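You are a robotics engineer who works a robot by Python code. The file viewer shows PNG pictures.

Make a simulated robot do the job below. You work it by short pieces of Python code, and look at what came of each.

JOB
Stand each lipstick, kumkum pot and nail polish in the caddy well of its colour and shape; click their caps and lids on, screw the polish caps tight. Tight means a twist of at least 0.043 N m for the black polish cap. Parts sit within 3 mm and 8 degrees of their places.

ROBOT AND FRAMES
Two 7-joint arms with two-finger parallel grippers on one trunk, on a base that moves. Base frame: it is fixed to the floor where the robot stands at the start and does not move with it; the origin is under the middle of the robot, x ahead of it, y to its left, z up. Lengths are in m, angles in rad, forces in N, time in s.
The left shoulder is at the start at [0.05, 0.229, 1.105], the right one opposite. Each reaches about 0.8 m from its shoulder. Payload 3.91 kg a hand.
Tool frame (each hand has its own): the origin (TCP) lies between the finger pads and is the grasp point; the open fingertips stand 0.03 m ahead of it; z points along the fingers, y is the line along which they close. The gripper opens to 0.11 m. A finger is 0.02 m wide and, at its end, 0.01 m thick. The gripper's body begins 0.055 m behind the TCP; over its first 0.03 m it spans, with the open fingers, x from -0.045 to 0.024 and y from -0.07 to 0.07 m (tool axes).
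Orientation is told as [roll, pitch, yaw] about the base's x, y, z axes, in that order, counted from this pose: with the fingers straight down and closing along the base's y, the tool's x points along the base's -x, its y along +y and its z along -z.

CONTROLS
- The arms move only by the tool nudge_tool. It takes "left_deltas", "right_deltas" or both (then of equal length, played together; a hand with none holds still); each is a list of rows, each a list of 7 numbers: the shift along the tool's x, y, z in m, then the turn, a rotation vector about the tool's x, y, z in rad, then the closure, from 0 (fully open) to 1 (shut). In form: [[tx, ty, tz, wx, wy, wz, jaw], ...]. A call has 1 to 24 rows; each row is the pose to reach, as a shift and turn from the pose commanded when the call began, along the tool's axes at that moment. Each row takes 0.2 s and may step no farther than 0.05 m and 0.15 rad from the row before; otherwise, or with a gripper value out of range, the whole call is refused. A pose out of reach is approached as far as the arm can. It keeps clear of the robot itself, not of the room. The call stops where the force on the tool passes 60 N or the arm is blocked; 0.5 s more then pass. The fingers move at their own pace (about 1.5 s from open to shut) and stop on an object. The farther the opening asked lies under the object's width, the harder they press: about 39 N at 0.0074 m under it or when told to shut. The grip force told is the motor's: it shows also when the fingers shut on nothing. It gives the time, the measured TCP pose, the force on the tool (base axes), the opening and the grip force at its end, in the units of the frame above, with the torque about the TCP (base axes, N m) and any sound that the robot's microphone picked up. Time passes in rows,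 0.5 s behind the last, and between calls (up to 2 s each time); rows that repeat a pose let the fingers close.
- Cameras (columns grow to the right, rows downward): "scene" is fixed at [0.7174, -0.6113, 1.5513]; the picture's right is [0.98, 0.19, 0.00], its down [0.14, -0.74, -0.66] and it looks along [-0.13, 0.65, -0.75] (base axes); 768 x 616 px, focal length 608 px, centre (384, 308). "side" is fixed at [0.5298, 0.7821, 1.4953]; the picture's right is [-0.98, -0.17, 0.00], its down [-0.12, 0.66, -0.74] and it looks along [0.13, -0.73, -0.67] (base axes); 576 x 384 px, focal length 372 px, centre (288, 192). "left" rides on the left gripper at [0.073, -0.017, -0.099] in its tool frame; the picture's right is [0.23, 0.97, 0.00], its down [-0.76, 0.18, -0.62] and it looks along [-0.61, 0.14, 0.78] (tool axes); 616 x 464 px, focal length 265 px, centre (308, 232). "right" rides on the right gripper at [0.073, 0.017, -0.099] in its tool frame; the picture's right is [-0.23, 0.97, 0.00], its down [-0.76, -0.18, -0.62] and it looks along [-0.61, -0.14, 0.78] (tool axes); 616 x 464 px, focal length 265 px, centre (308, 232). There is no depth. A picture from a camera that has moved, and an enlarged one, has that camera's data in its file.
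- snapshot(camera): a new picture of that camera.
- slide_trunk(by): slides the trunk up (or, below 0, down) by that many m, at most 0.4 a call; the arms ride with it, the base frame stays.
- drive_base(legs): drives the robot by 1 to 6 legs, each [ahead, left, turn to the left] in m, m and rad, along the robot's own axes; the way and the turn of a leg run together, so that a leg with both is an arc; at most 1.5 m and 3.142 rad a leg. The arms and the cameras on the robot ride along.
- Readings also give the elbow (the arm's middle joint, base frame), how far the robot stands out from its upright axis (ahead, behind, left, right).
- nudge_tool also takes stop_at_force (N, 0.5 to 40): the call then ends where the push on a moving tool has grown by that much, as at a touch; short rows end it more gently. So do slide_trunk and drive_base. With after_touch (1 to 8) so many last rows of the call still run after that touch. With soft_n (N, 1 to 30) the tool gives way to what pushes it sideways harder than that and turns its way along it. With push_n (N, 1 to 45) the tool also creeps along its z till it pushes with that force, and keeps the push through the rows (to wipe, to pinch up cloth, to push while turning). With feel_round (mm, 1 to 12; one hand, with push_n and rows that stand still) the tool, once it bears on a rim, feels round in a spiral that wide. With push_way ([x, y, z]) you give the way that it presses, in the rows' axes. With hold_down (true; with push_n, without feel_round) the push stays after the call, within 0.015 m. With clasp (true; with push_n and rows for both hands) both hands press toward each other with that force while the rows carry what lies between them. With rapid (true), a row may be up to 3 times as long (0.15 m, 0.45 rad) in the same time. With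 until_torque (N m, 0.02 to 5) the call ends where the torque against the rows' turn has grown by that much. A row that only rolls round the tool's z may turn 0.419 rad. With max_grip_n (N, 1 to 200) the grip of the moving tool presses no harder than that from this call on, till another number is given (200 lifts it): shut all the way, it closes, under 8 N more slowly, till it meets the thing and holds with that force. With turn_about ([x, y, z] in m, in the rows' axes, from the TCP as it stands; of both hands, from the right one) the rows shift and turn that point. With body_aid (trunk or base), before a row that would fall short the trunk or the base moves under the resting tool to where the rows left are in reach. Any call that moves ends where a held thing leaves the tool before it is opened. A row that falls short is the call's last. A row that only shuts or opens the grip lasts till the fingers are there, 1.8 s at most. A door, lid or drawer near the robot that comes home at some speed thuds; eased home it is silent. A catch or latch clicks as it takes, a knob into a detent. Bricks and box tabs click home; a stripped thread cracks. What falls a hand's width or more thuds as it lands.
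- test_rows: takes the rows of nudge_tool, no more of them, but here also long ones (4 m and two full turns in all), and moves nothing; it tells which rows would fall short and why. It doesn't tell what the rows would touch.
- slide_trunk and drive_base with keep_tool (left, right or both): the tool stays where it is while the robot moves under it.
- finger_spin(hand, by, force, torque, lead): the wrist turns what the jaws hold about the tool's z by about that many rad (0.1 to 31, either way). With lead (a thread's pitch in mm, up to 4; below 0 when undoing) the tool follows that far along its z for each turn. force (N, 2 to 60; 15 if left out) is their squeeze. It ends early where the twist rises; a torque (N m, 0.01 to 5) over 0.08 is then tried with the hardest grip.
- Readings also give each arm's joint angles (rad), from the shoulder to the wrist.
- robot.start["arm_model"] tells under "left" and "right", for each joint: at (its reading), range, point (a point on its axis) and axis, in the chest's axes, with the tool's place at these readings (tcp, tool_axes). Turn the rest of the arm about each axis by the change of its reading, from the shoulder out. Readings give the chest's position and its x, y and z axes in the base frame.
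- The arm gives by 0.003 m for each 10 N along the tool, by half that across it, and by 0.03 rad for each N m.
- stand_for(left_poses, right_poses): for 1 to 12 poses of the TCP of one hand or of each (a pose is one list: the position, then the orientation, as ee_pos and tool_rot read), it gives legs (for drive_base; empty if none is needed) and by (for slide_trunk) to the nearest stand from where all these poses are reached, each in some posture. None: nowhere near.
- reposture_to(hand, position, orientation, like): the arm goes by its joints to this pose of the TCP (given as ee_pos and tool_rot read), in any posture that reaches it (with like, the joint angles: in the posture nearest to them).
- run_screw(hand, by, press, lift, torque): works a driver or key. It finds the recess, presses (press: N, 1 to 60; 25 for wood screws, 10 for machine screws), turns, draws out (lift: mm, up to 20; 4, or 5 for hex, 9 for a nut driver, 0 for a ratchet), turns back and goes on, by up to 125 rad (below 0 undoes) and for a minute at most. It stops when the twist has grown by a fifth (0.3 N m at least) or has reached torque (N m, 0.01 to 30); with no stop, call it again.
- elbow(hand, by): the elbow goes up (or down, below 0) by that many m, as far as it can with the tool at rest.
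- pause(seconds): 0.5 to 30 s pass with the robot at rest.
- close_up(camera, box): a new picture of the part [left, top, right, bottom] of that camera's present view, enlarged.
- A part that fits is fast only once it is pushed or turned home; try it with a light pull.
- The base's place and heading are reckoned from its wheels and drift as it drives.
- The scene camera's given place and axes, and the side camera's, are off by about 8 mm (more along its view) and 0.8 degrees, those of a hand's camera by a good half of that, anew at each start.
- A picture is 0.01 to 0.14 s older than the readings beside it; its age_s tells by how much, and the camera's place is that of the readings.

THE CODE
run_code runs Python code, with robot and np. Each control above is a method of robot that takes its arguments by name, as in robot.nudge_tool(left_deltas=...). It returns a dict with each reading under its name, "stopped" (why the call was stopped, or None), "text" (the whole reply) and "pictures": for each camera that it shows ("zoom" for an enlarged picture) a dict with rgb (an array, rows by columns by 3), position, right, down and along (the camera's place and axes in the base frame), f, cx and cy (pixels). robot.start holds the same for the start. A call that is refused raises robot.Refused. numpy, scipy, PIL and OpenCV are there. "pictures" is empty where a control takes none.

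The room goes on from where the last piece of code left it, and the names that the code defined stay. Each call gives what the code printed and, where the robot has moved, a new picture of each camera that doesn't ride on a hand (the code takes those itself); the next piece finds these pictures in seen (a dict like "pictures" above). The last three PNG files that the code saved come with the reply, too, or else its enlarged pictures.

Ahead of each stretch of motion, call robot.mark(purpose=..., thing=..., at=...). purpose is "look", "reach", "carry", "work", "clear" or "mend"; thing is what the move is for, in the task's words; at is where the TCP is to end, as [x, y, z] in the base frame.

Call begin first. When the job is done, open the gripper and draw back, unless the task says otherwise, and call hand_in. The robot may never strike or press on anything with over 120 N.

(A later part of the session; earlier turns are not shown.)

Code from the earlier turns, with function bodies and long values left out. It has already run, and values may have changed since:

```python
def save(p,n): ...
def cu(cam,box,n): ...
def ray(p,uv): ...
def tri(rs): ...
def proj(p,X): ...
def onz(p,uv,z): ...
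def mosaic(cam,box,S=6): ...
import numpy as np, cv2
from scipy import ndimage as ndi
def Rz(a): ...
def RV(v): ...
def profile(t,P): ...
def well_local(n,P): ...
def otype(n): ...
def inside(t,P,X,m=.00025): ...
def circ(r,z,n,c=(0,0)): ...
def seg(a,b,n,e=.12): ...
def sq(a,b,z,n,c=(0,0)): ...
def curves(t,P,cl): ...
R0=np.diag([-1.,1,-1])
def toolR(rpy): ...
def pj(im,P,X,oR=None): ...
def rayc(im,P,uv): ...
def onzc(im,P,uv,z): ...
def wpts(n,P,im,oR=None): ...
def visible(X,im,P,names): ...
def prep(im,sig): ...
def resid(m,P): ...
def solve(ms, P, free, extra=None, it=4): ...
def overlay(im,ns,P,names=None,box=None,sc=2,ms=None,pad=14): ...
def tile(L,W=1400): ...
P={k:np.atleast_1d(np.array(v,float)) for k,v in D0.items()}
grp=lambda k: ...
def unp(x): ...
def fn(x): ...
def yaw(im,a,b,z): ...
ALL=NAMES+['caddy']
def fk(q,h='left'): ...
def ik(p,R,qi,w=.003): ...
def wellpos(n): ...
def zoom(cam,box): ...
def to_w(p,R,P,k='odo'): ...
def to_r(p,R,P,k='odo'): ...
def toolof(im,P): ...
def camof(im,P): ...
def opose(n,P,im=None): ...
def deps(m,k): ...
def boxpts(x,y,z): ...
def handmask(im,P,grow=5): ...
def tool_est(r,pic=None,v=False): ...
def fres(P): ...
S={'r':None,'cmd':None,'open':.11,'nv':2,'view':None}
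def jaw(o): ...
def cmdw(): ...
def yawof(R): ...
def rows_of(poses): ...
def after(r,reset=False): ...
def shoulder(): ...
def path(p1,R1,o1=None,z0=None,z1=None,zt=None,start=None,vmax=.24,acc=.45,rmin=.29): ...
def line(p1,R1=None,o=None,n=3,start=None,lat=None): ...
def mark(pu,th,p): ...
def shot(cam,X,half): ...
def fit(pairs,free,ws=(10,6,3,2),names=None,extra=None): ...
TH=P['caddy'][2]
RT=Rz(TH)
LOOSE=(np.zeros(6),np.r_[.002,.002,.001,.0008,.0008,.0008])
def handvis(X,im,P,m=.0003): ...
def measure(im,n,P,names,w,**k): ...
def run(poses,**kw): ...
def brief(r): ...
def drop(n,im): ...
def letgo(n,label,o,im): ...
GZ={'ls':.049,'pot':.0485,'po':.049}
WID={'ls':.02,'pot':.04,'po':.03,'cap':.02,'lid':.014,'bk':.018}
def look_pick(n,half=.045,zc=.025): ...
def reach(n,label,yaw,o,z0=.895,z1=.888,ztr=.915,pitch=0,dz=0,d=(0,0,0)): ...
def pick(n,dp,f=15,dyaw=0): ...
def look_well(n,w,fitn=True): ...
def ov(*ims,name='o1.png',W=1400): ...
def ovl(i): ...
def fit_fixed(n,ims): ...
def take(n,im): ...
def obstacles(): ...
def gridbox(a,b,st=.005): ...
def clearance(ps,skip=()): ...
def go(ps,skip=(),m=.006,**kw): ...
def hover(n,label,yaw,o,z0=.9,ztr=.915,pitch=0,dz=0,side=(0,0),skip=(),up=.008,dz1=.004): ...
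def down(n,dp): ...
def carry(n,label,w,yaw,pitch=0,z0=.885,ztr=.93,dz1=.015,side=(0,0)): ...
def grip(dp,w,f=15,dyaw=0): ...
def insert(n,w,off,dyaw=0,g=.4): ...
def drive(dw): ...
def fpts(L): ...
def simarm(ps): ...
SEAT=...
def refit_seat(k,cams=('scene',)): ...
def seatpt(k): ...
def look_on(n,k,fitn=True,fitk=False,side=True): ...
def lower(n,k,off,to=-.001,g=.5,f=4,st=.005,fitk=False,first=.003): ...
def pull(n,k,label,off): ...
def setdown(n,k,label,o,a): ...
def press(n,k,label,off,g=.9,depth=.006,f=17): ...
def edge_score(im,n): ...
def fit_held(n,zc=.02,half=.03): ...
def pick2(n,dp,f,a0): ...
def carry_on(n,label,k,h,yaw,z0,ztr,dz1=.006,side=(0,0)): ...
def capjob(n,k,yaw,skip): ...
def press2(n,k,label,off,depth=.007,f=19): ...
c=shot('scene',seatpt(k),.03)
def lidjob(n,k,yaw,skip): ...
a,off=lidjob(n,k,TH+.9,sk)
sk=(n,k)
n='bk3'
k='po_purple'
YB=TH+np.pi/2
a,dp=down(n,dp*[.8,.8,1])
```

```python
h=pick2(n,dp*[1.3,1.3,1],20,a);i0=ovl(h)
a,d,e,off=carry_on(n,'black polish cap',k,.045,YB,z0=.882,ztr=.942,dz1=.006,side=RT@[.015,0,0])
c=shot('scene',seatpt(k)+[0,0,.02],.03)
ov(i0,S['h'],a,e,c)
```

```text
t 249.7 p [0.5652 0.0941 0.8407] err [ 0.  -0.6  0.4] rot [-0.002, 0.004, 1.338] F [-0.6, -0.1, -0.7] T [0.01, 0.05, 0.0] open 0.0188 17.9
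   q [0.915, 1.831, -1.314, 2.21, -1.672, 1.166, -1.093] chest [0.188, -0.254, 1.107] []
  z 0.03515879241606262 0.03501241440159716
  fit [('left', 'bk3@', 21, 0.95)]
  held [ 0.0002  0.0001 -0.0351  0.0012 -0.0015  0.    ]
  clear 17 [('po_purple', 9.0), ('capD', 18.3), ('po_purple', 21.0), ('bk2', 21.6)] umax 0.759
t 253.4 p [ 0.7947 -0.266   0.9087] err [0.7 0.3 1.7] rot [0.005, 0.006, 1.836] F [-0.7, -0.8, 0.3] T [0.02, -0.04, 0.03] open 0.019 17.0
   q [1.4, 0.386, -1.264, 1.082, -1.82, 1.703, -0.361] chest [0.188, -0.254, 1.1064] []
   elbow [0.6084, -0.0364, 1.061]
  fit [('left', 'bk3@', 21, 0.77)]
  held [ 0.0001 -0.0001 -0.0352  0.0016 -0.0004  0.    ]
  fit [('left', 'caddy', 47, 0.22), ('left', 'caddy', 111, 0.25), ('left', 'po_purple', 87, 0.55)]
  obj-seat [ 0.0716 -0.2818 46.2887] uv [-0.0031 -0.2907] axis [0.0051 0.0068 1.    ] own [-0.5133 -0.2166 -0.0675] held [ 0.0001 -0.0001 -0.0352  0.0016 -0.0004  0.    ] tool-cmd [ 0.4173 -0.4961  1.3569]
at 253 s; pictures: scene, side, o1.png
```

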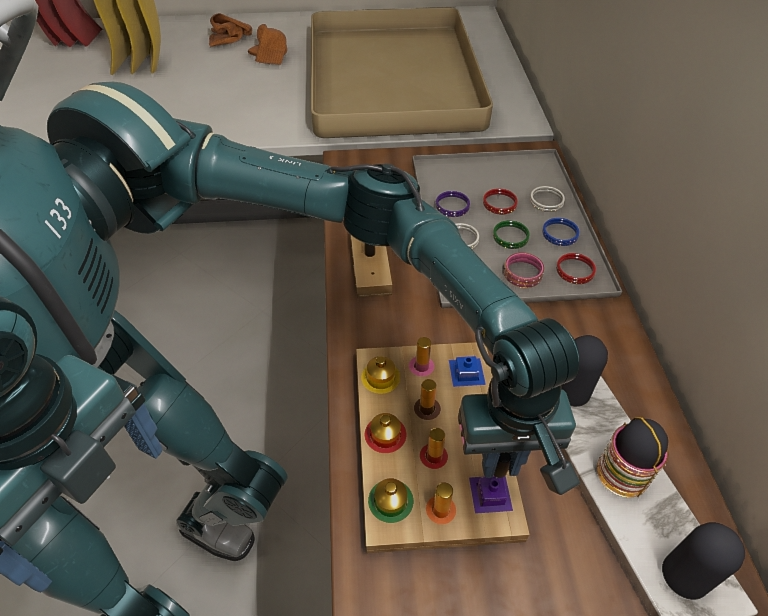

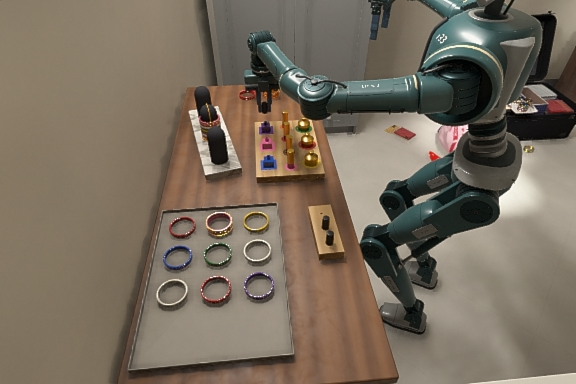

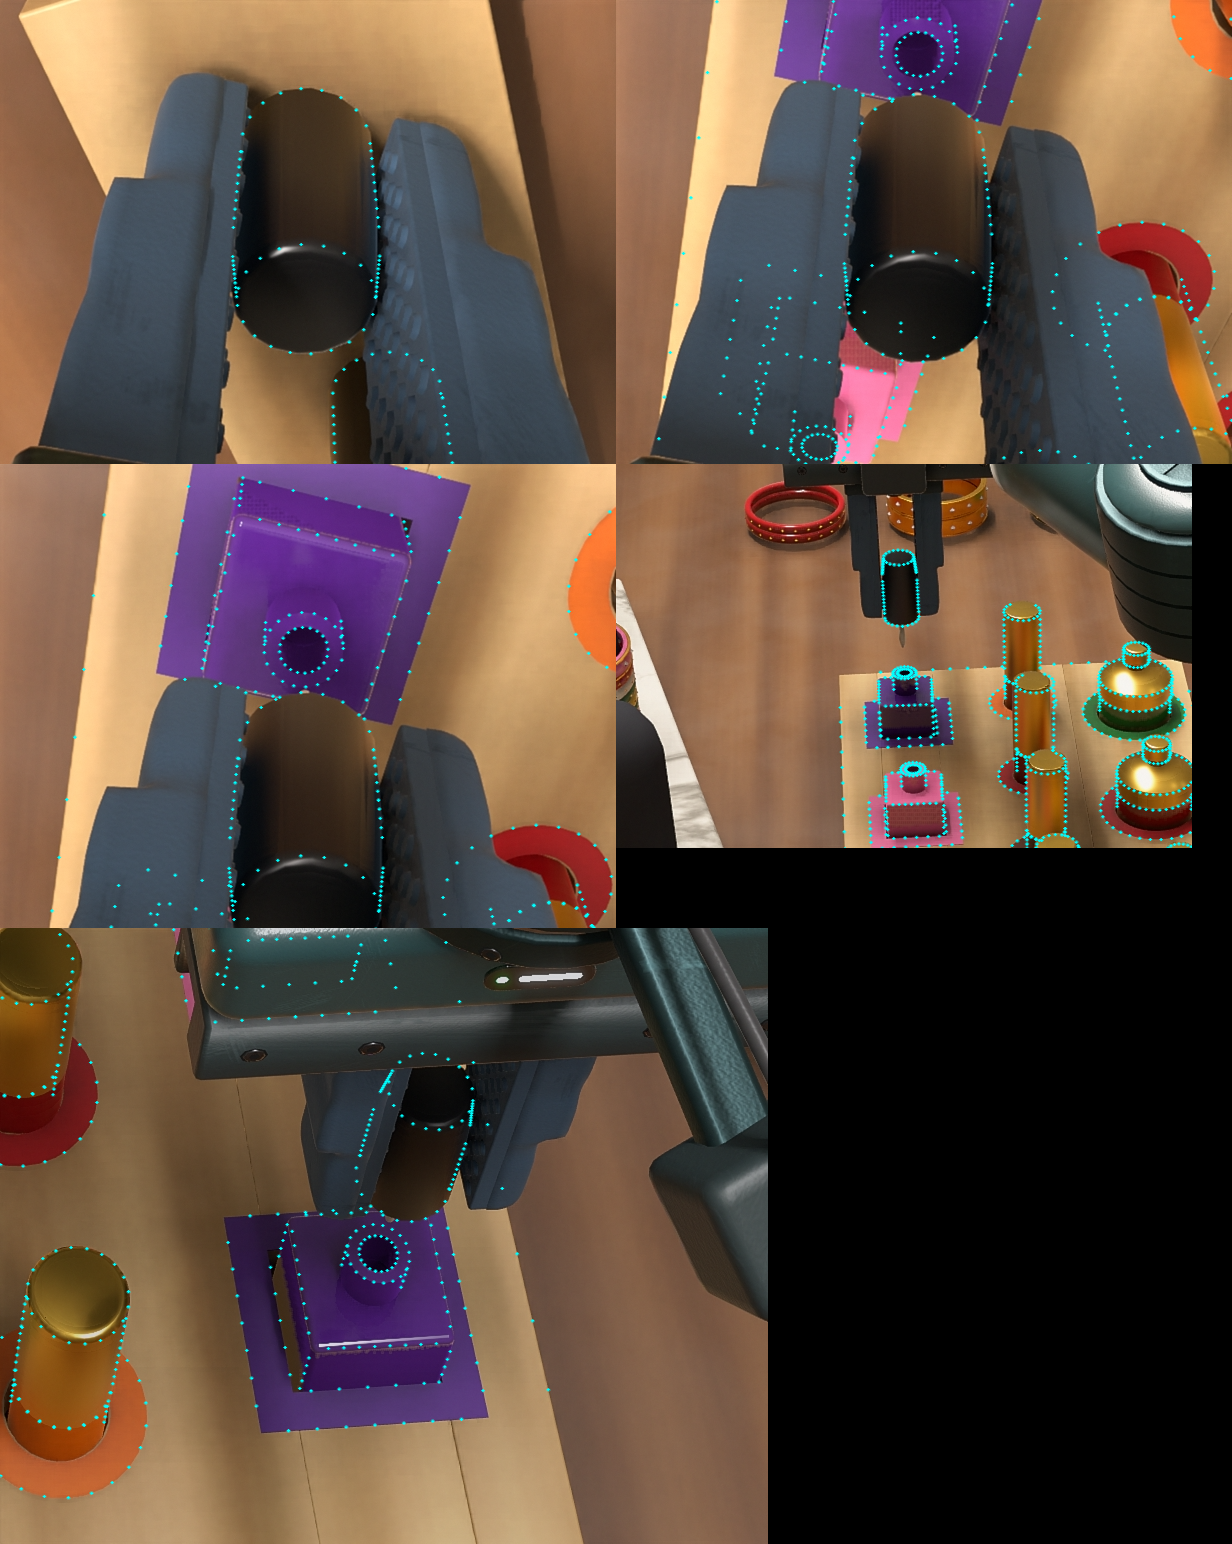

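```python
def lower(n,k,off,to=-.001,g=.5,f=4,st=.005,fitk=False,first=.003,lev=0):
    p,R=cmdw();q=p-np.r_[off[:2]*g,0];D=off[2]-to
    if lev:
        z=opose(n+'@',P,S['view'])[1][:,2];Q=RV(np.cross(z,[0,0,1])*lev);v=R@R0@P[n+'@'][:3];R=Q@R;q=q+v-Q@v
    zs=np.linspace(min(first,D/2),D,max(2,int(np.ceil(D/st))+1))
    run([(q-[0,0,z],R,0.) for z in zs],stop_at_force=f);return look_on(n,k,False,fitk)
a,d,e,off=lower(n,k,off,to=.015,fitk=True,lev=.7,f=3);i0=ovl(a)
assert np.linalg.norm(off[:2])<.002 and off[2]<.018
a,d,e,off=lower(n,k,off,to=.0,g=.8,f=3,st=.003,first=.001)
c=shot('scene',seatpt(k)+[0,0,.01],.03)
ov(i0,a,e['rgb'],c['rgb']);print(S['r']['text'])
```

```text
t 255.5 p [ 0.793  -0.2652  0.8769] err [-0.8  1.1  1.2] rot [-0.003, -0.003, 1.835] F [-0.1, -0.7, 0.6] T [-0.01, -0.04, 0.0] open 0.019 17.1
   q [1.354, 0.382, -1.288, 1.08, -1.848, 1.649, -0.36] chest [0.188, -0.254, 1.1064] []
  fit [('left', 'caddy', 43, 0.32), ('left', 'caddy', 106, 0.29), ('left', 'po_purple', 27, 1.14)]
  obj-seat [-0.8005 -0.2691 14.8917] uv [-0.8427 -0.0546] axis [-0.002  -0.0032  1.    ] own [-0.1965 -1.2938  0.4038] held [ 0.0001 -0.0001 -0.0352  0.0016 -0.0004  0.    ] tool-cmd [-0.5435 -0.8077  1.249 ]
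t 257.1 p [ 0.7941 -0.2665  0.8669] err [-0.4 -0.4 -0.3] rot [-0.004, -0.003, 1.836] F [0.8, -0.1, 0.7] T [-0.05, 0.03, -0.02] open 0.019 17.1
   q [1.34, 0.38, -1.295, 1.07, -1.854, 1.632, -0.365] chest [0.188, -0.254, 1.1064] ["stopped in row 5 (left hand): the force on the tool changed by as much as was asked; the commanded pose now lies on the row's line, as far along as the tool got"]
  fit [('left', 'caddy', 35, 0.34), ('left', 'caddy', 99, 0.27)]
  obj-seat [0.1814 0.1163 5.522 ] uv [0.2051 0.0658] axis [-0.001  -0.0033  1.    ] own [ 0.2765 -0.4021  0.5863] held [ 0.0001 -0.0001 -0.0352  0.0016 -0.0004  0.    ] tool-cmd [-0.1667 -0.6425  0.4298]
clock: 257.1
left_ee_pos: [0.7979, -0.2689, 0.867]
left_tool_rot: [-0.004, -0.003, 1.836]
left_ft_force: [0.8, -0.1, 0.7]
left_torque: [-0.05, 0.03, -0.02]
left_opening: 0.019
left_grasp_force: 17.1
left_joint angles: [1.34, 0.38, -1.295, 1.07, -1.854, 1.632, -0.365]
left_elbow: [0.6031, -0.0362, 1.0455]
right_ee_pos: [0.4651, -0.4705, 1.1064]
right_tool_rot: [0.0, 0.0, -0.289]
right_ft_force: [-1.0, -0.6, 0.1]
right_torque: [-0.01, 0.03, 0.05]
right_opening: 0.11
right_grasp_force: 0.1
right_joint angles: [1.749, 0.628, -1.087, 2.049, -1.138, 2.007, -1.587]
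right_elbow: [0.3671, -0.7195, 1.1605]
left joints allow a turn about the tool's z of: [2.618, -3.491]
trunk travel left (down, up): [-0.327, 0.176]
robot x, y, heading: [0.1848, -0.2534, -0.293]
stands out: [0.667, 0.295, 0.397, 0.466]
chest position: [0.188, -0.254, 1.1064]
chest axes: [[0.9585, -0.2852, 0.0001], [0.2852, 0.9585, 0.0], [0.0, 0.0, 1.0]]
stopped in row 5 (left hand): the force on the tool changed by as much as was asked; the commanded pose now lies on the row's line, as far along as the tool got
at 257 s; pictures: scene, side, o1.png
```

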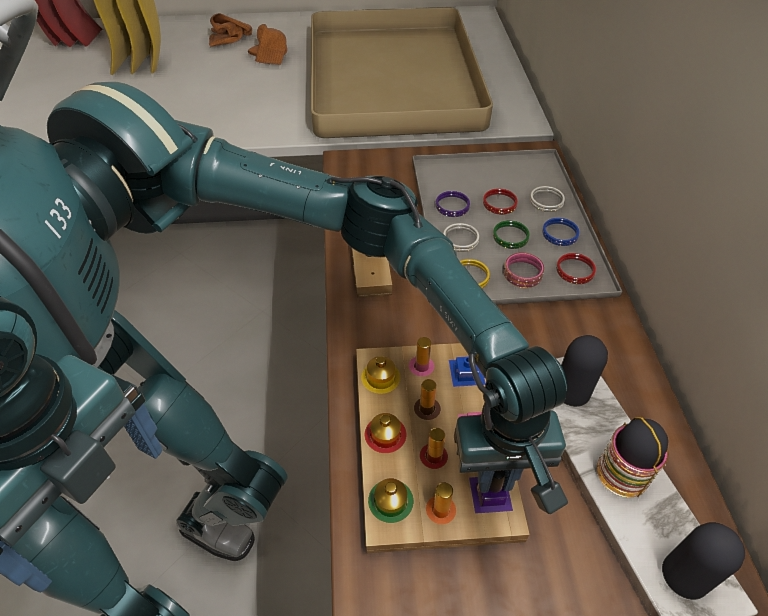

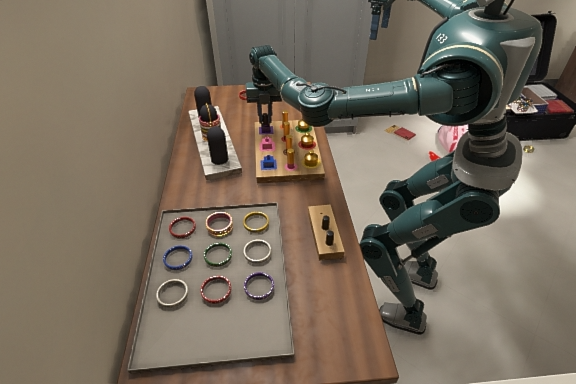

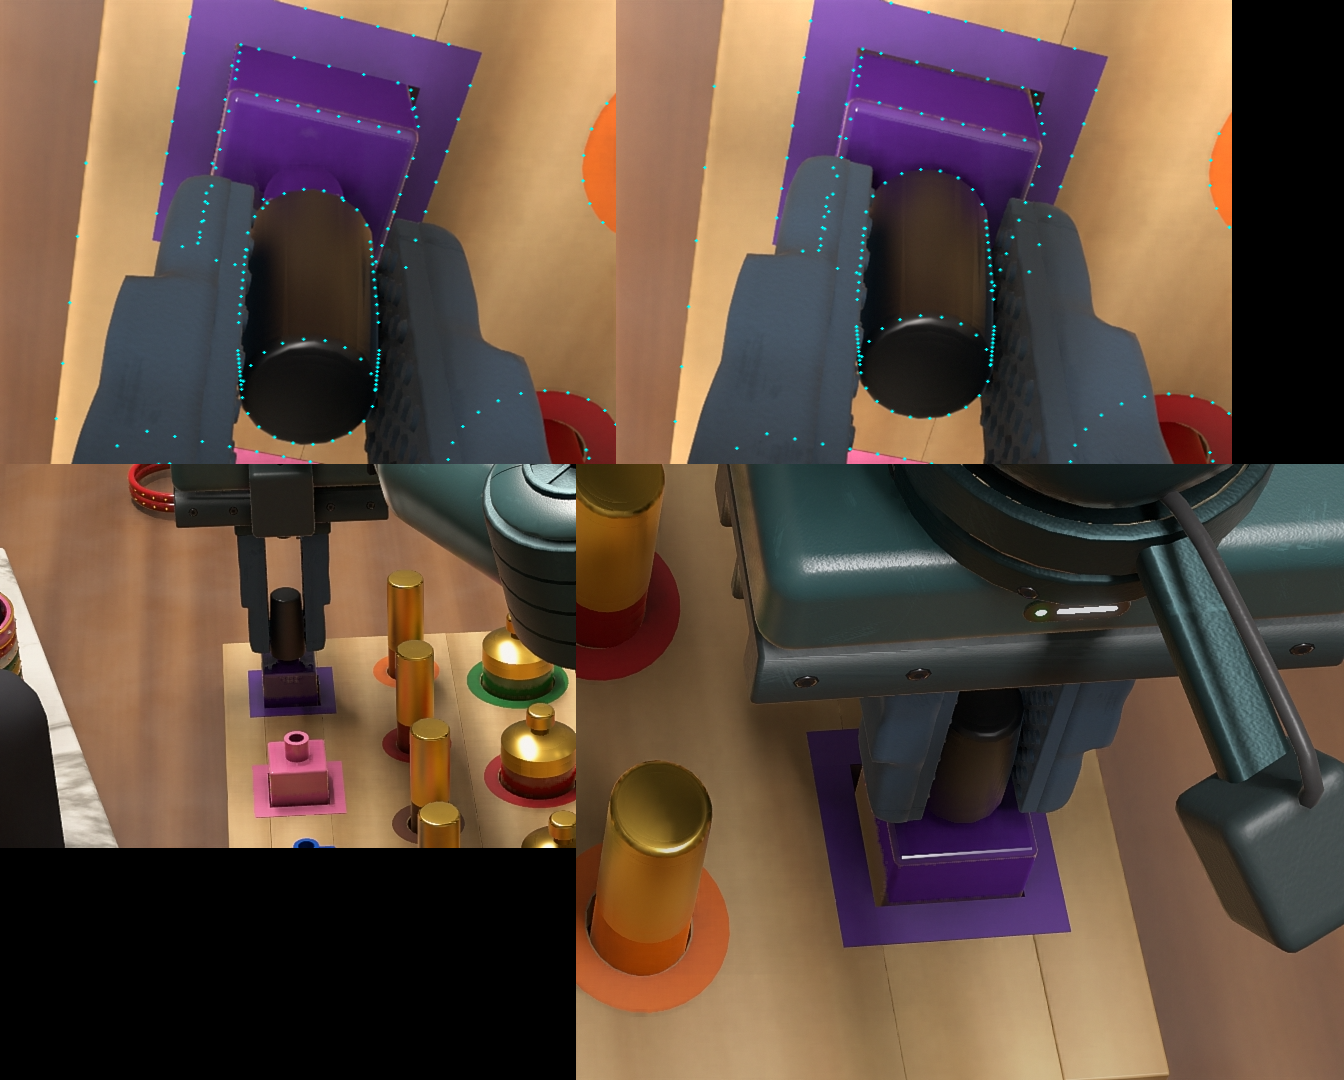

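```python
tp=toolof(a,P)[0];mark('work','black polish cap',tp-[0,0,.004])
drop(n,a)
def spin(by,force,torque,lead):
    r=robot.finger_spin(hand='left',by=by,force=force,torque=torque,lead=lead)
    S['r']=r;S['view']=None;S['open']=r['left_opening'];shot('left',cmdw()[0],None);S['cmd']=S['view']['tool'];brief(r);return r
def look_screw(n,k):
    X=seatpt(k);a=shot('left',X+[0,0,.01],.035);d=shot('left',wellpos(SEAT[k]),.09);c=shot('scene',X+[0,0,.01],.03);e=shot('side',X+[0,0,.01],.03)
    fit([(a,'caddy'),(d,'caddy')],{a['own']:LOOSE},ws=(7,4,2))
    fit([(i,m) for i in(a,c,e) for m in(n,k)],{n:(P[n].copy(),np.r_[.002,.002,.003,.01,.01,0]),k:(P[k].copy(),np.r_[.002,.002,.001,.01,.01,.1])},ws=(9,6,3,2))
    print('cap-seat',(P[n][:3]-seatpt(k))*1e3,P[n][3:5],'bottle',(P[k][:3]-wellpos(SEAT[k]))*1e3,P[k][3:]-[0,0,TH],'tool-cap',(toolof(a,P)[0]-P[n][:3])*1e3)
    ov(a,overlay(e,[n,k],P,ALL,sc=3,pad=20),c);return a
r=spin(3.1,8,.07,3.0);print(r['text'])
a=look_screw(n,k)
```

```text
t 266.8 p [ 0.7942 -0.2661  0.8664] err [-0.1  0.6 -0.3] rot [0.004, -0.001, 0.818] F [-0.2, 0.3, 0.1] T [0.02, 0.01, -0.02] open 0.0303 0.1
   q [1.389, 0.389, -1.391, 1.063, -1.77, 1.588, -1.377] chest [0.188, -0.254, 1.1064] ['left_mean force: [-0.23, 0.27, -0.28]', 'right_mean force: [-0.44, -0.1, -0.37]', 'fingers rolled: 3.107', 'strokes: 3']
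clock: 266.8
left_ee_pos: [0.798, -0.2685, 0.8665]
left_tool_rot: [0.004, -0.001, 0.818]
left_ft_force: [-0.2, 0.3, 0.1]
left_mean force: [-0.23, 0.27, -0.28]
left_torque: [0.02, 0.01, -0.02]
left_opening: 0.0303
left_grasp_force: 0.1
left_joint angles: [1.389, 0.389, -1.391, 1.063, -1.77, 1.588, -1.377]
left_elbow: [0.6062, -0.0354, 1.0578]
right_ee_pos: [0.4652, -0.4705, 1.1065]
right_tool_rot: [0.0, 0.0, -0.289]
right_ft_force: [0.7, 0.2, -0.3]
right_mean force: [-0.44, -0.1, -0.37]
right_torque: [0.02, -0.01, -0.01]
right_opening: 0.11
right_grasp_force: 0.1
right_joint angles: [1.749, 0.628, -1.087, 2.049, -1.138, 2.007, -1.587]
right_elbow: [0.3671, -0.7195, 1.1605]
trunk travel left (down, up): [-0.327, 0.176]
robot x, y, heading: [0.1848, -0.2534, -0.293]
stands out: [0.65, 0.295, 0.396, 0.466]
chest position: [0.188, -0.254, 1.1064]
chest axes: [[0.9585, -0.2851, 0.0], [0.2851, 0.9585, 0.0], [0.0, 0.0, 1.0]]
fingers rolled: 3.107
strokes: 3
  fit [('left', 'caddy', 27, 0.23), ('left', 'caddy', 114, 0.2)]
  fit [('left', 'bk3', 62, 0.67), ('left', 'po_purple', 29, 0.54), ('scene', 'bk3', 3, 0.99), ('scene', 'po_purple', 5, 0.55), ('side', 'bk3', 36, 0.6), ('side', 'po_purple', 34, 0.47)]
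cap-seat [-0.3602 -0.0395  4.0572] [-0.0301  0.0134] bottle [  1.3547  -0.9838 -14.7918] [ 0.005  -0.0127 -0.0125] tool-cap [ 0.2019  0.4914 36.2011]
at 267 s; pictures: scene, side, o1.png
```

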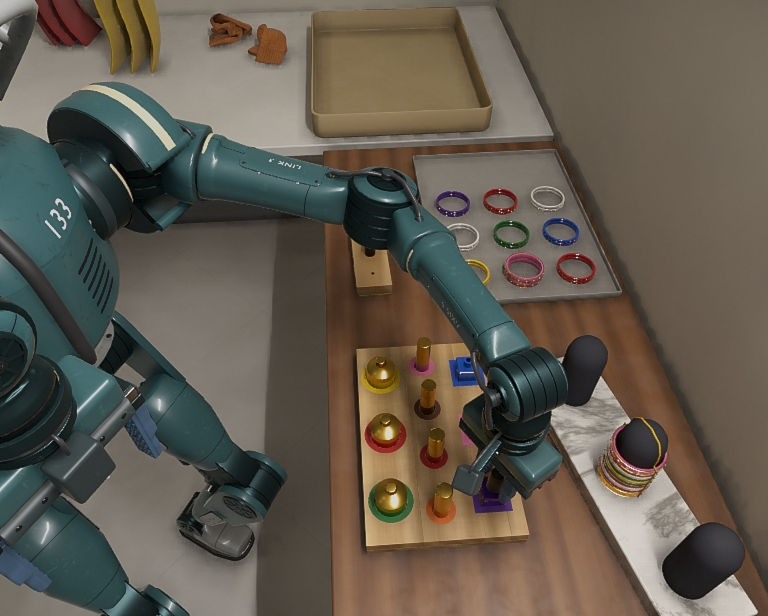

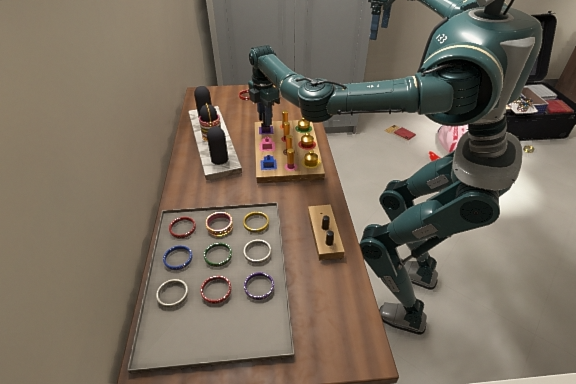

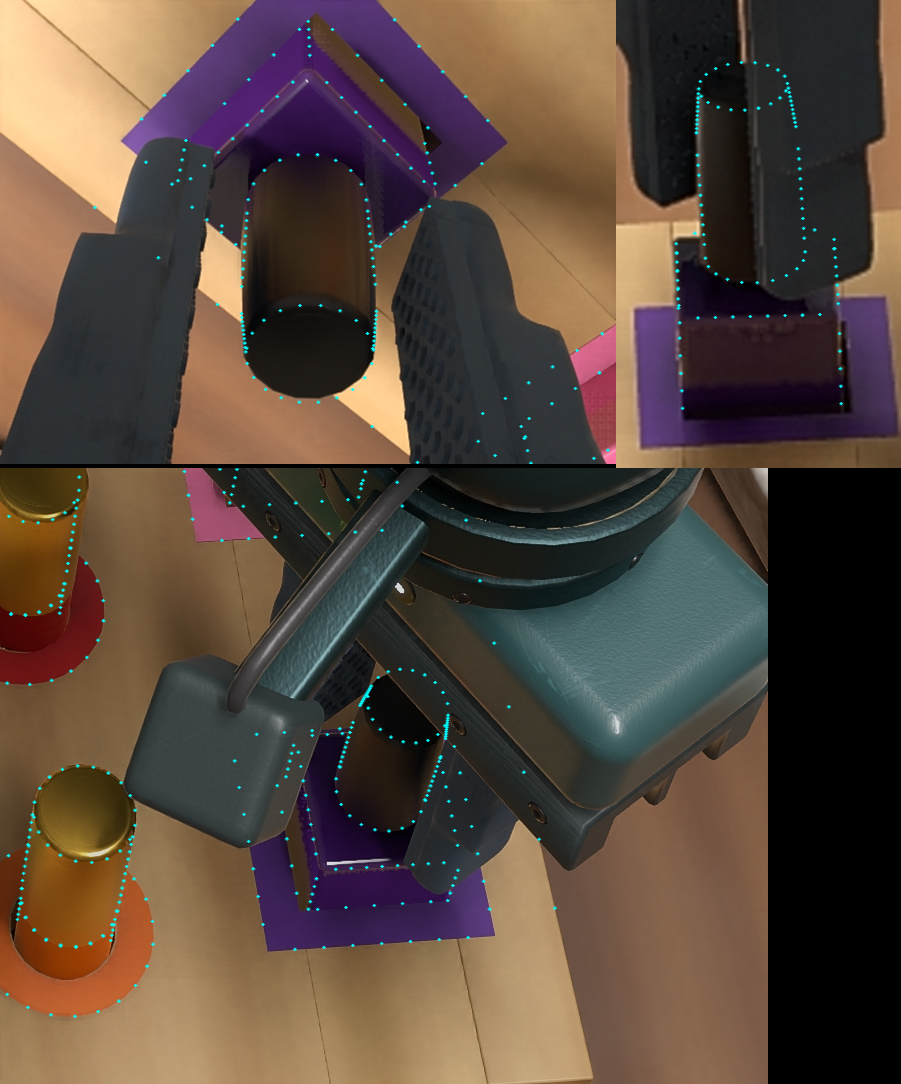

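```python
def cap_height(n,k,ims):
    best=None;X=seatpt(k)
    for z in np.arange(-.001,.0065,.001):
        P[n]=np.r_[X+[0,0,z],0,0,0]
        for w_ in(4,2):
            ms=[measure(i,n,P,ALL,w_) for i in ims];solve(ms,P,{n:(np.r_[X+[0,0,z],0,0,0],np.r_[.0004,.0004,.002,.002,.002,0])},it=2)
        sc=sum((abs(resid(m,P))<1).sum() for m in ms)
        if best is None or sc>best[0]:best=(sc,P[n].copy())
    P[n]=best[1];print('cap-seat',(P[n][:3]-X)*1e3,P[n][3:5],best[0])
def look_screw(n,k):
    X=seatpt(k);a=shot('left',X+[0,0,.01],.035);d=shot('left',wellpos(SEAT[k]),.09);c=shot('scene',X+[0,0,.01],.03);e=shot('side',X+[0,0,.01],.03)
    fit([(a,'caddy'),(d,'caddy')],{a['own']:LOOSE},ws=(7,4,2));P[k][3:5]=0;P[k][2]=wellpos(SEAT[k])[2]-.015
    fit([(i,k) for i in(a,c,e)],{k:(P[k].copy(),np.r_[.002,.002,.0002,.001,.001,.1])},ws=(9,6,3,2));cap_height(n,k,(a,c,e))
    print('bottle',(P[k][:3]-wellpos(SEAT[k]))*1e3,P[k][3:]-[0,0,TH],'tool-cap',(toolof(a,P)[0]-P[n][:3])*1e3)
    ov(a,overlay(e,[n,k],P,ALL,sc=3,pad=20),c);return a
a=look_screw(n,k)
r=spin(10,8,.07,3.0);print(r['text'])
a=look_screw(n,k)
```

```text
fit [('left', 'caddy', 26, 0.24), ('left', 'caddy', 115, 0.18)]
  fit [('left', 'po_purple', 29, 0.4), ('scene', 'po_purple', 6, 0.78), ('side', 'po_purple', 34, 0.47)]
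cap-seat [-0.0337  0.2121  3.9925] [-0.0013 -0.    ] 69
bottle [  1.0948  -1.0781 -14.8993] [ 0.0001 -0.0002 -0.0066] tool-cap [ 0.1291  0.3271 36.3599]
t 299.9 p [ 0.7925 -0.2647  0.8645] err [-0.4  0.3 -0.1] rot [-0.002, -0.007, 2.071] F [0.1, 0.8, 0.2] T [0.0, -0.01, -0.04] open 0.0305 0.1
   q [1.401, 0.394, -1.426, 1.07, -1.747, 1.571, -0.117] chest [0.188, -0.254, 1.1064] ['left_mean force: [-0.29, -0.08, -0.39]', 'right_mean force: [-0.03, -0.31, -0.14]', 'fingers rolled: 9.198', 'strokes: 6']
clock: 299.9
left_ee_pos: [0.7963, -0.2671, 0.8646]
left_tool_rot: [-0.002, -0.007, 2.071]
left_ft_force: [0.1, 0.8, 0.2]
left_mean force: [-0.29, -0.08, -0.39]
left_torque: [0.0, -0.01, -0.04]
left_opening: 0.0305
left_grasp_force: 0.1
left_joint angles: [1.401, 0.394, -1.426, 1.07, -1.747, 1.571, -0.117]
left_elbow: [0.6066, -0.036, 1.0623]
right_ee_pos: [0.4651, -0.4705, 1.1064]
right_tool_rot: [0.0, 0.0, -0.289]
right_ft_force: [0.2, 0.2, 0.2]
right_mean force: [-0.03, -0.31, -0.14]
right_torque: [0.01, 0.03, -0.03]
right_opening: 0.11
right_grasp_force: 0.1
right_joint angles: [1.749, 0.628, -1.087, 2.049, -1.138, 2.007, -1.587]
right_elbow: [0.3671, -0.7195, 1.1605]
trunk travel left (down, up): [-0.327, 0.176]
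robot x, y, heading: [0.1848, -0.2534, -0.293]
stands out: [0.678, 0.295, 0.397, 0.466]
chest position: [0.188, -0.254, 1.1064]
chest axes: [[0.9585, -0.2851, 0.0], [0.2851, 0.9585, 0.0], [0.0, 0.0, 1.0]]
fingers rolled: 9.198
strokes: 6
stopped: the twist at the wrist rose to the torque asked for
  fit [('left', 'caddy', 38, 0.24), ('left', 'caddy', 91, 0.22)]
  fit [('left', 'po_purple', 29, 0.57), ('scene', 'po_purple', 22, 0.14), ('side', 'po_purple', 33, 0.7)]
cap-seat [-0.2792  0.2991  0.5058] [ 0.0001 -0.0013] 115
bottle [  0.5643  -0.7248 -15.0045] [ 0.0002 -0.     -0.0131] tool-cap [-0.3764  0.6132 37.2727]
at 300 s; pictures: scene, side, o1.png
```

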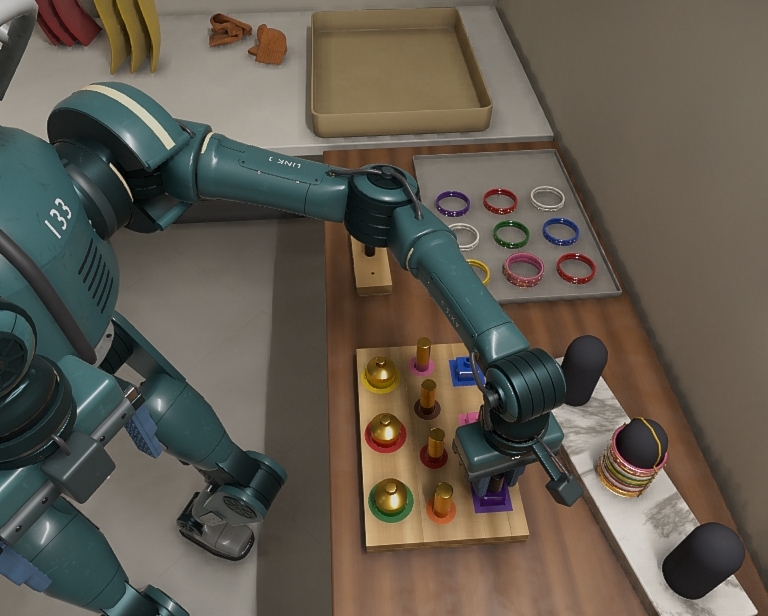

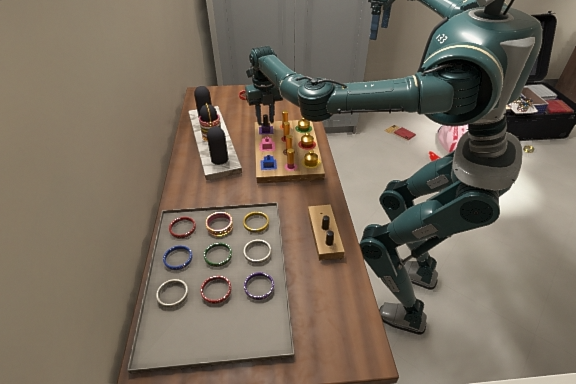

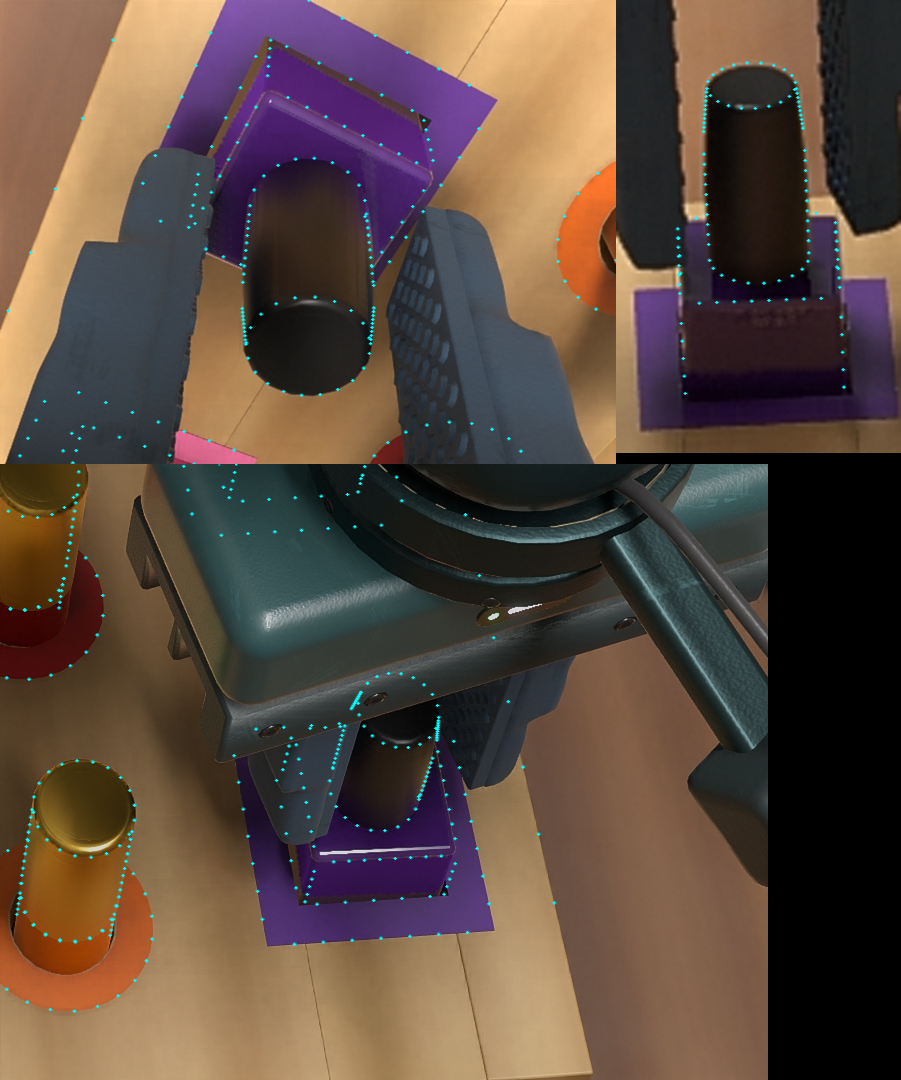

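```python
def bottle_yaw(k,ims):
    best=None;q0=P[k].copy()
    for y in(-.09,-.06,-.03,0,.03):
        P[k]=np.r_[wellpos(SEAT[k])-[0,0.0005,.015],0,0,TH+y]
        for w_ in(6,3,2):
            ms=[measure(i,k,P,ALL,w_) for i in ims];solve(ms,P,{k:(P[k].copy(),np.r_[.002,.002,.0001,.001,.001,.1])},it=2)
        sc=sum((abs(resid(m,P))<1).sum() for m in ms);print(y,sc,(P[k][:3]-wellpos(SEAT[k]))*1e3,P[k][5]-TH)
        if best is None or sc>best[0]:best=(sc,P[k].copy())
    P[k]=best[1]
p,R=cmdw();mark('work','black polish cap',p)
r=run([(p,R,0.)]+[(p,R@Rz(t),0.) for t in(0,.03,.06,.09,.12,.15)],max_grip_n=6)
tz=[r['left_torque'][2]]
for i in range(4):
    r=robot.pause(seconds=.5);tz.append(r['left_torque'][2])
S['r']=r;S['view']=None;print(tz,np.mean(tz));print(r['text'])
X=seatpt(k);a=shot('left',X+[0,0,.01],.035);c=shot('scene',X+[0,0,.01],.03);ov(a['rgb'],c['rgb'])
```

```text
t 302.9 p [ 0.7923 -0.2647  0.8645] err [-0.6  0.3 -0.1] rot [-0.003, -0.007, 1.919] F [0.2, 0.2, -0.3] T [0.0, 0.01, 0.06] open 0.019 6.8
   q [1.405, 0.394, -1.433, 1.072, -1.744, 1.567, -0.265] chest [0.188, -0.254, 1.1064] []
[0.06, 0.02, 0.03, 0.08, 0.04] 0.046
clock: 304.9
left_ee_pos: [0.7961, -0.2671, 0.8646]
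left_tool_rot: [-0.003, -0.007, 1.919]
left_ft_force: [-0.1, 0.3, 0.5]
left_mean force: [0.05, 0.06, -0.2]
left_torque: [0.0, -0.02, 0.04]
left_opening: 0.0189
left_grasp_force: 6.3
left_joint angles: [1.405, 0.394, -1.433, 1.072, -1.744, 1.567, -0.265]
left_elbow: [0.6086, -0.0357, 1.0562]
right_ee_pos: [0.4651, -0.4705, 1.1064]
right_tool_rot: [0.0, 0.0, -0.289]
right_ft_force: [0.5, 0.6, 0.1]
right_mean force: [0.18, -0.15, -0.11]
right_torque: [0.02, -0.03, 0.0]
right_opening: 0.11
right_grasp_force: 0.1
right_joint angles: [1.749, 0.628, -1.087, 2.049, -1.138, 2.007, -1.587]
right_elbow: [0.3671, -0.7195, 1.1605]
trunk travel left (down, up): [-0.327, 0.176]
robot x, y, heading: [0.1848, -0.2534, -0.293]
stands out: [0.671, 0.295, 0.397, 0.466]
chest position: [0.188, -0.254, 1.1064]
chest axes: [[0.9585, -0.2851, 0.0], [0.2851, 0.9585, 0.0], [0.0, 0.0, 1.0]]
at 305 s; pictures: scene, side, o1.png
```

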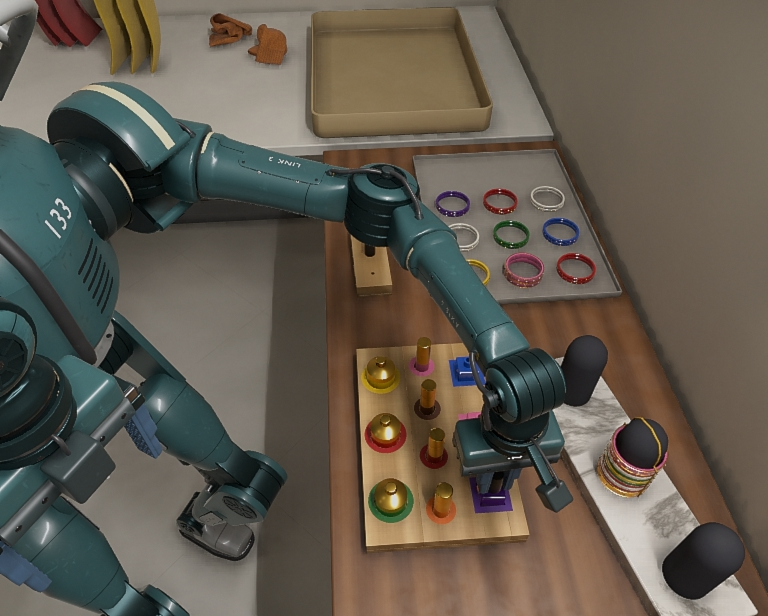

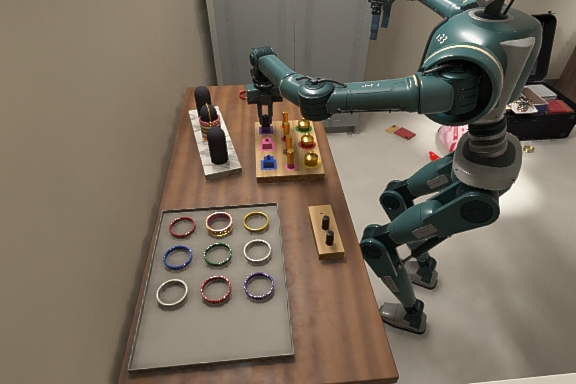

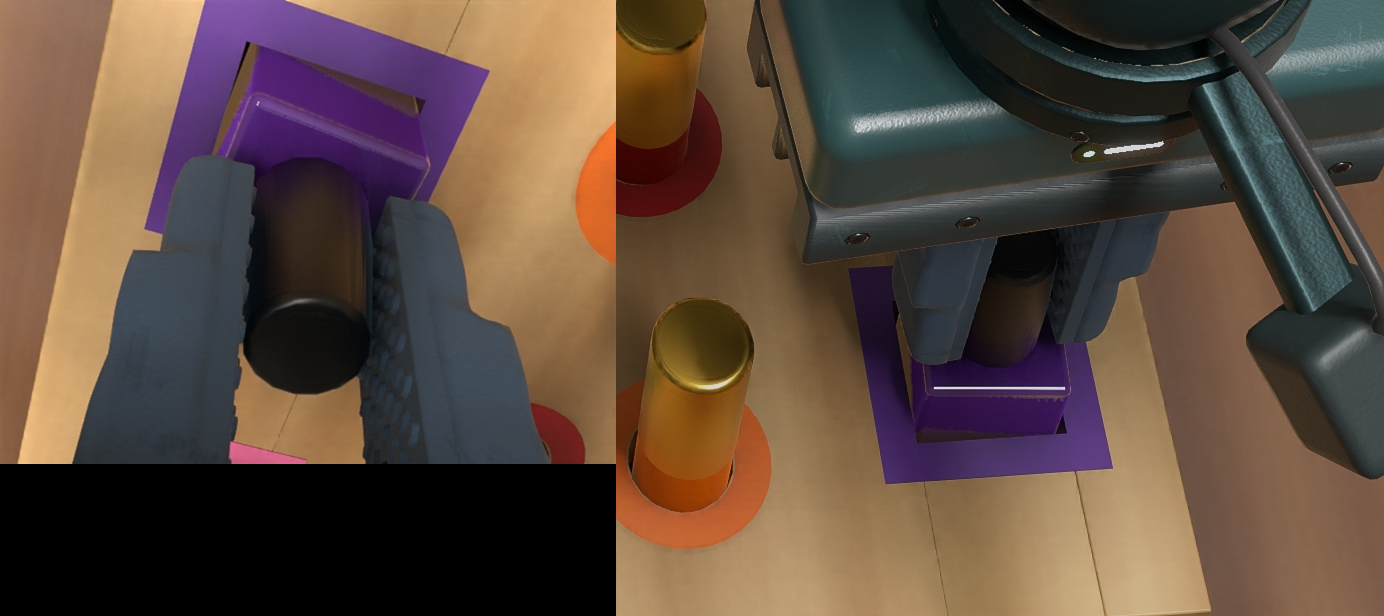

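```python
def facets(n):
    top=P[n][:3]+[0,0,.035];im=shot('left',top,.0115);p,R=toolof(im,P);G=prep(im,1.5)
    an=np.radians(np.arange(115,246,1.));rr=np.arange(.0065,.0098,.00002)
    X=top+(np.cos(an)[:,None,None]*R[:,0]+np.sin(an)[:,None,None]*R[:,1])*rr[None,:,None];uv=pj(im,P,X)
    V=ndi.map_coordinates(G.mean(2),[uv[...,1]-.5,uv[...,0]-.5],order=1);g=np.gradient(V,axis=1).clip(0)**4;r_=(g*rr).sum(1)/g.sum(1)
    A=np.vander(an-an.mean(),5);res=r_-A@np.linalg.lstsq(A,r_,rcond=None)[0]
    print({N:(round(abs((res*np.exp(1j*N*an)).mean())*2e6,1),round(np.angle((res*np.exp(1j*N*an)).mean())/N,3)) for N in(16,20,24,32)});return im
f0=facets(n)
p,R=cmdw()
r=run([(p,R@Rz(t),0.) for t in(0,0,.02,.04,.06)],max_grip_n=12)
tz=[r['left_torque'][2]]
for i in range(3):
    r=robot.pause(seconds=.5);tz.append(r['left_torque'][2])
S['r']=r;S['view']=None;print(tz,np.mean(tz),r['left_grasp_force'],[l for l in r['text'].split('\n') if 'heard' in l])
f1=facets(n)
a=shot('left',X+[0,0,.01],.035);ov(f0['rgb'],f1['rgb'],a['rgb'])
```

```text
{16: (np.float64(25.8), np.float64(0.193)), 20: (np.float64(19.5), np.float64(-0.02)), 24: (np.float64(11.7), np.float64(0.077)), 32: (np.float64(6.8), np.float64(-0.033))}
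t 306.6 p [ 0.7922 -0.2645  0.8646] err [-0.7  0.5 -0. ] rot [0.0, -0.007, 1.863] F [-0.8, -0.8, 0.5] T [-0.03, -0.01, 0.08] open 0.0187 10.8
   q [1.405, 0.398, -1.435, 1.075, -1.742, 1.566, -0.321] chest [0.1882, -0.254, 1.1064] []
[0.08, 0.08, 0.09, 0.05] 0.075 10.8 []
{16: (np.float64(30.0), np.float64(0.19)), 20: (np.float64(20.7), np.float64(-0.042)), 24: (np.float64(5.5), np.float64(-0.015)), 32: (np.float64(7.3), np.float64(-0.021))}
at 308 s; pictures: scene, side, o1.png
```

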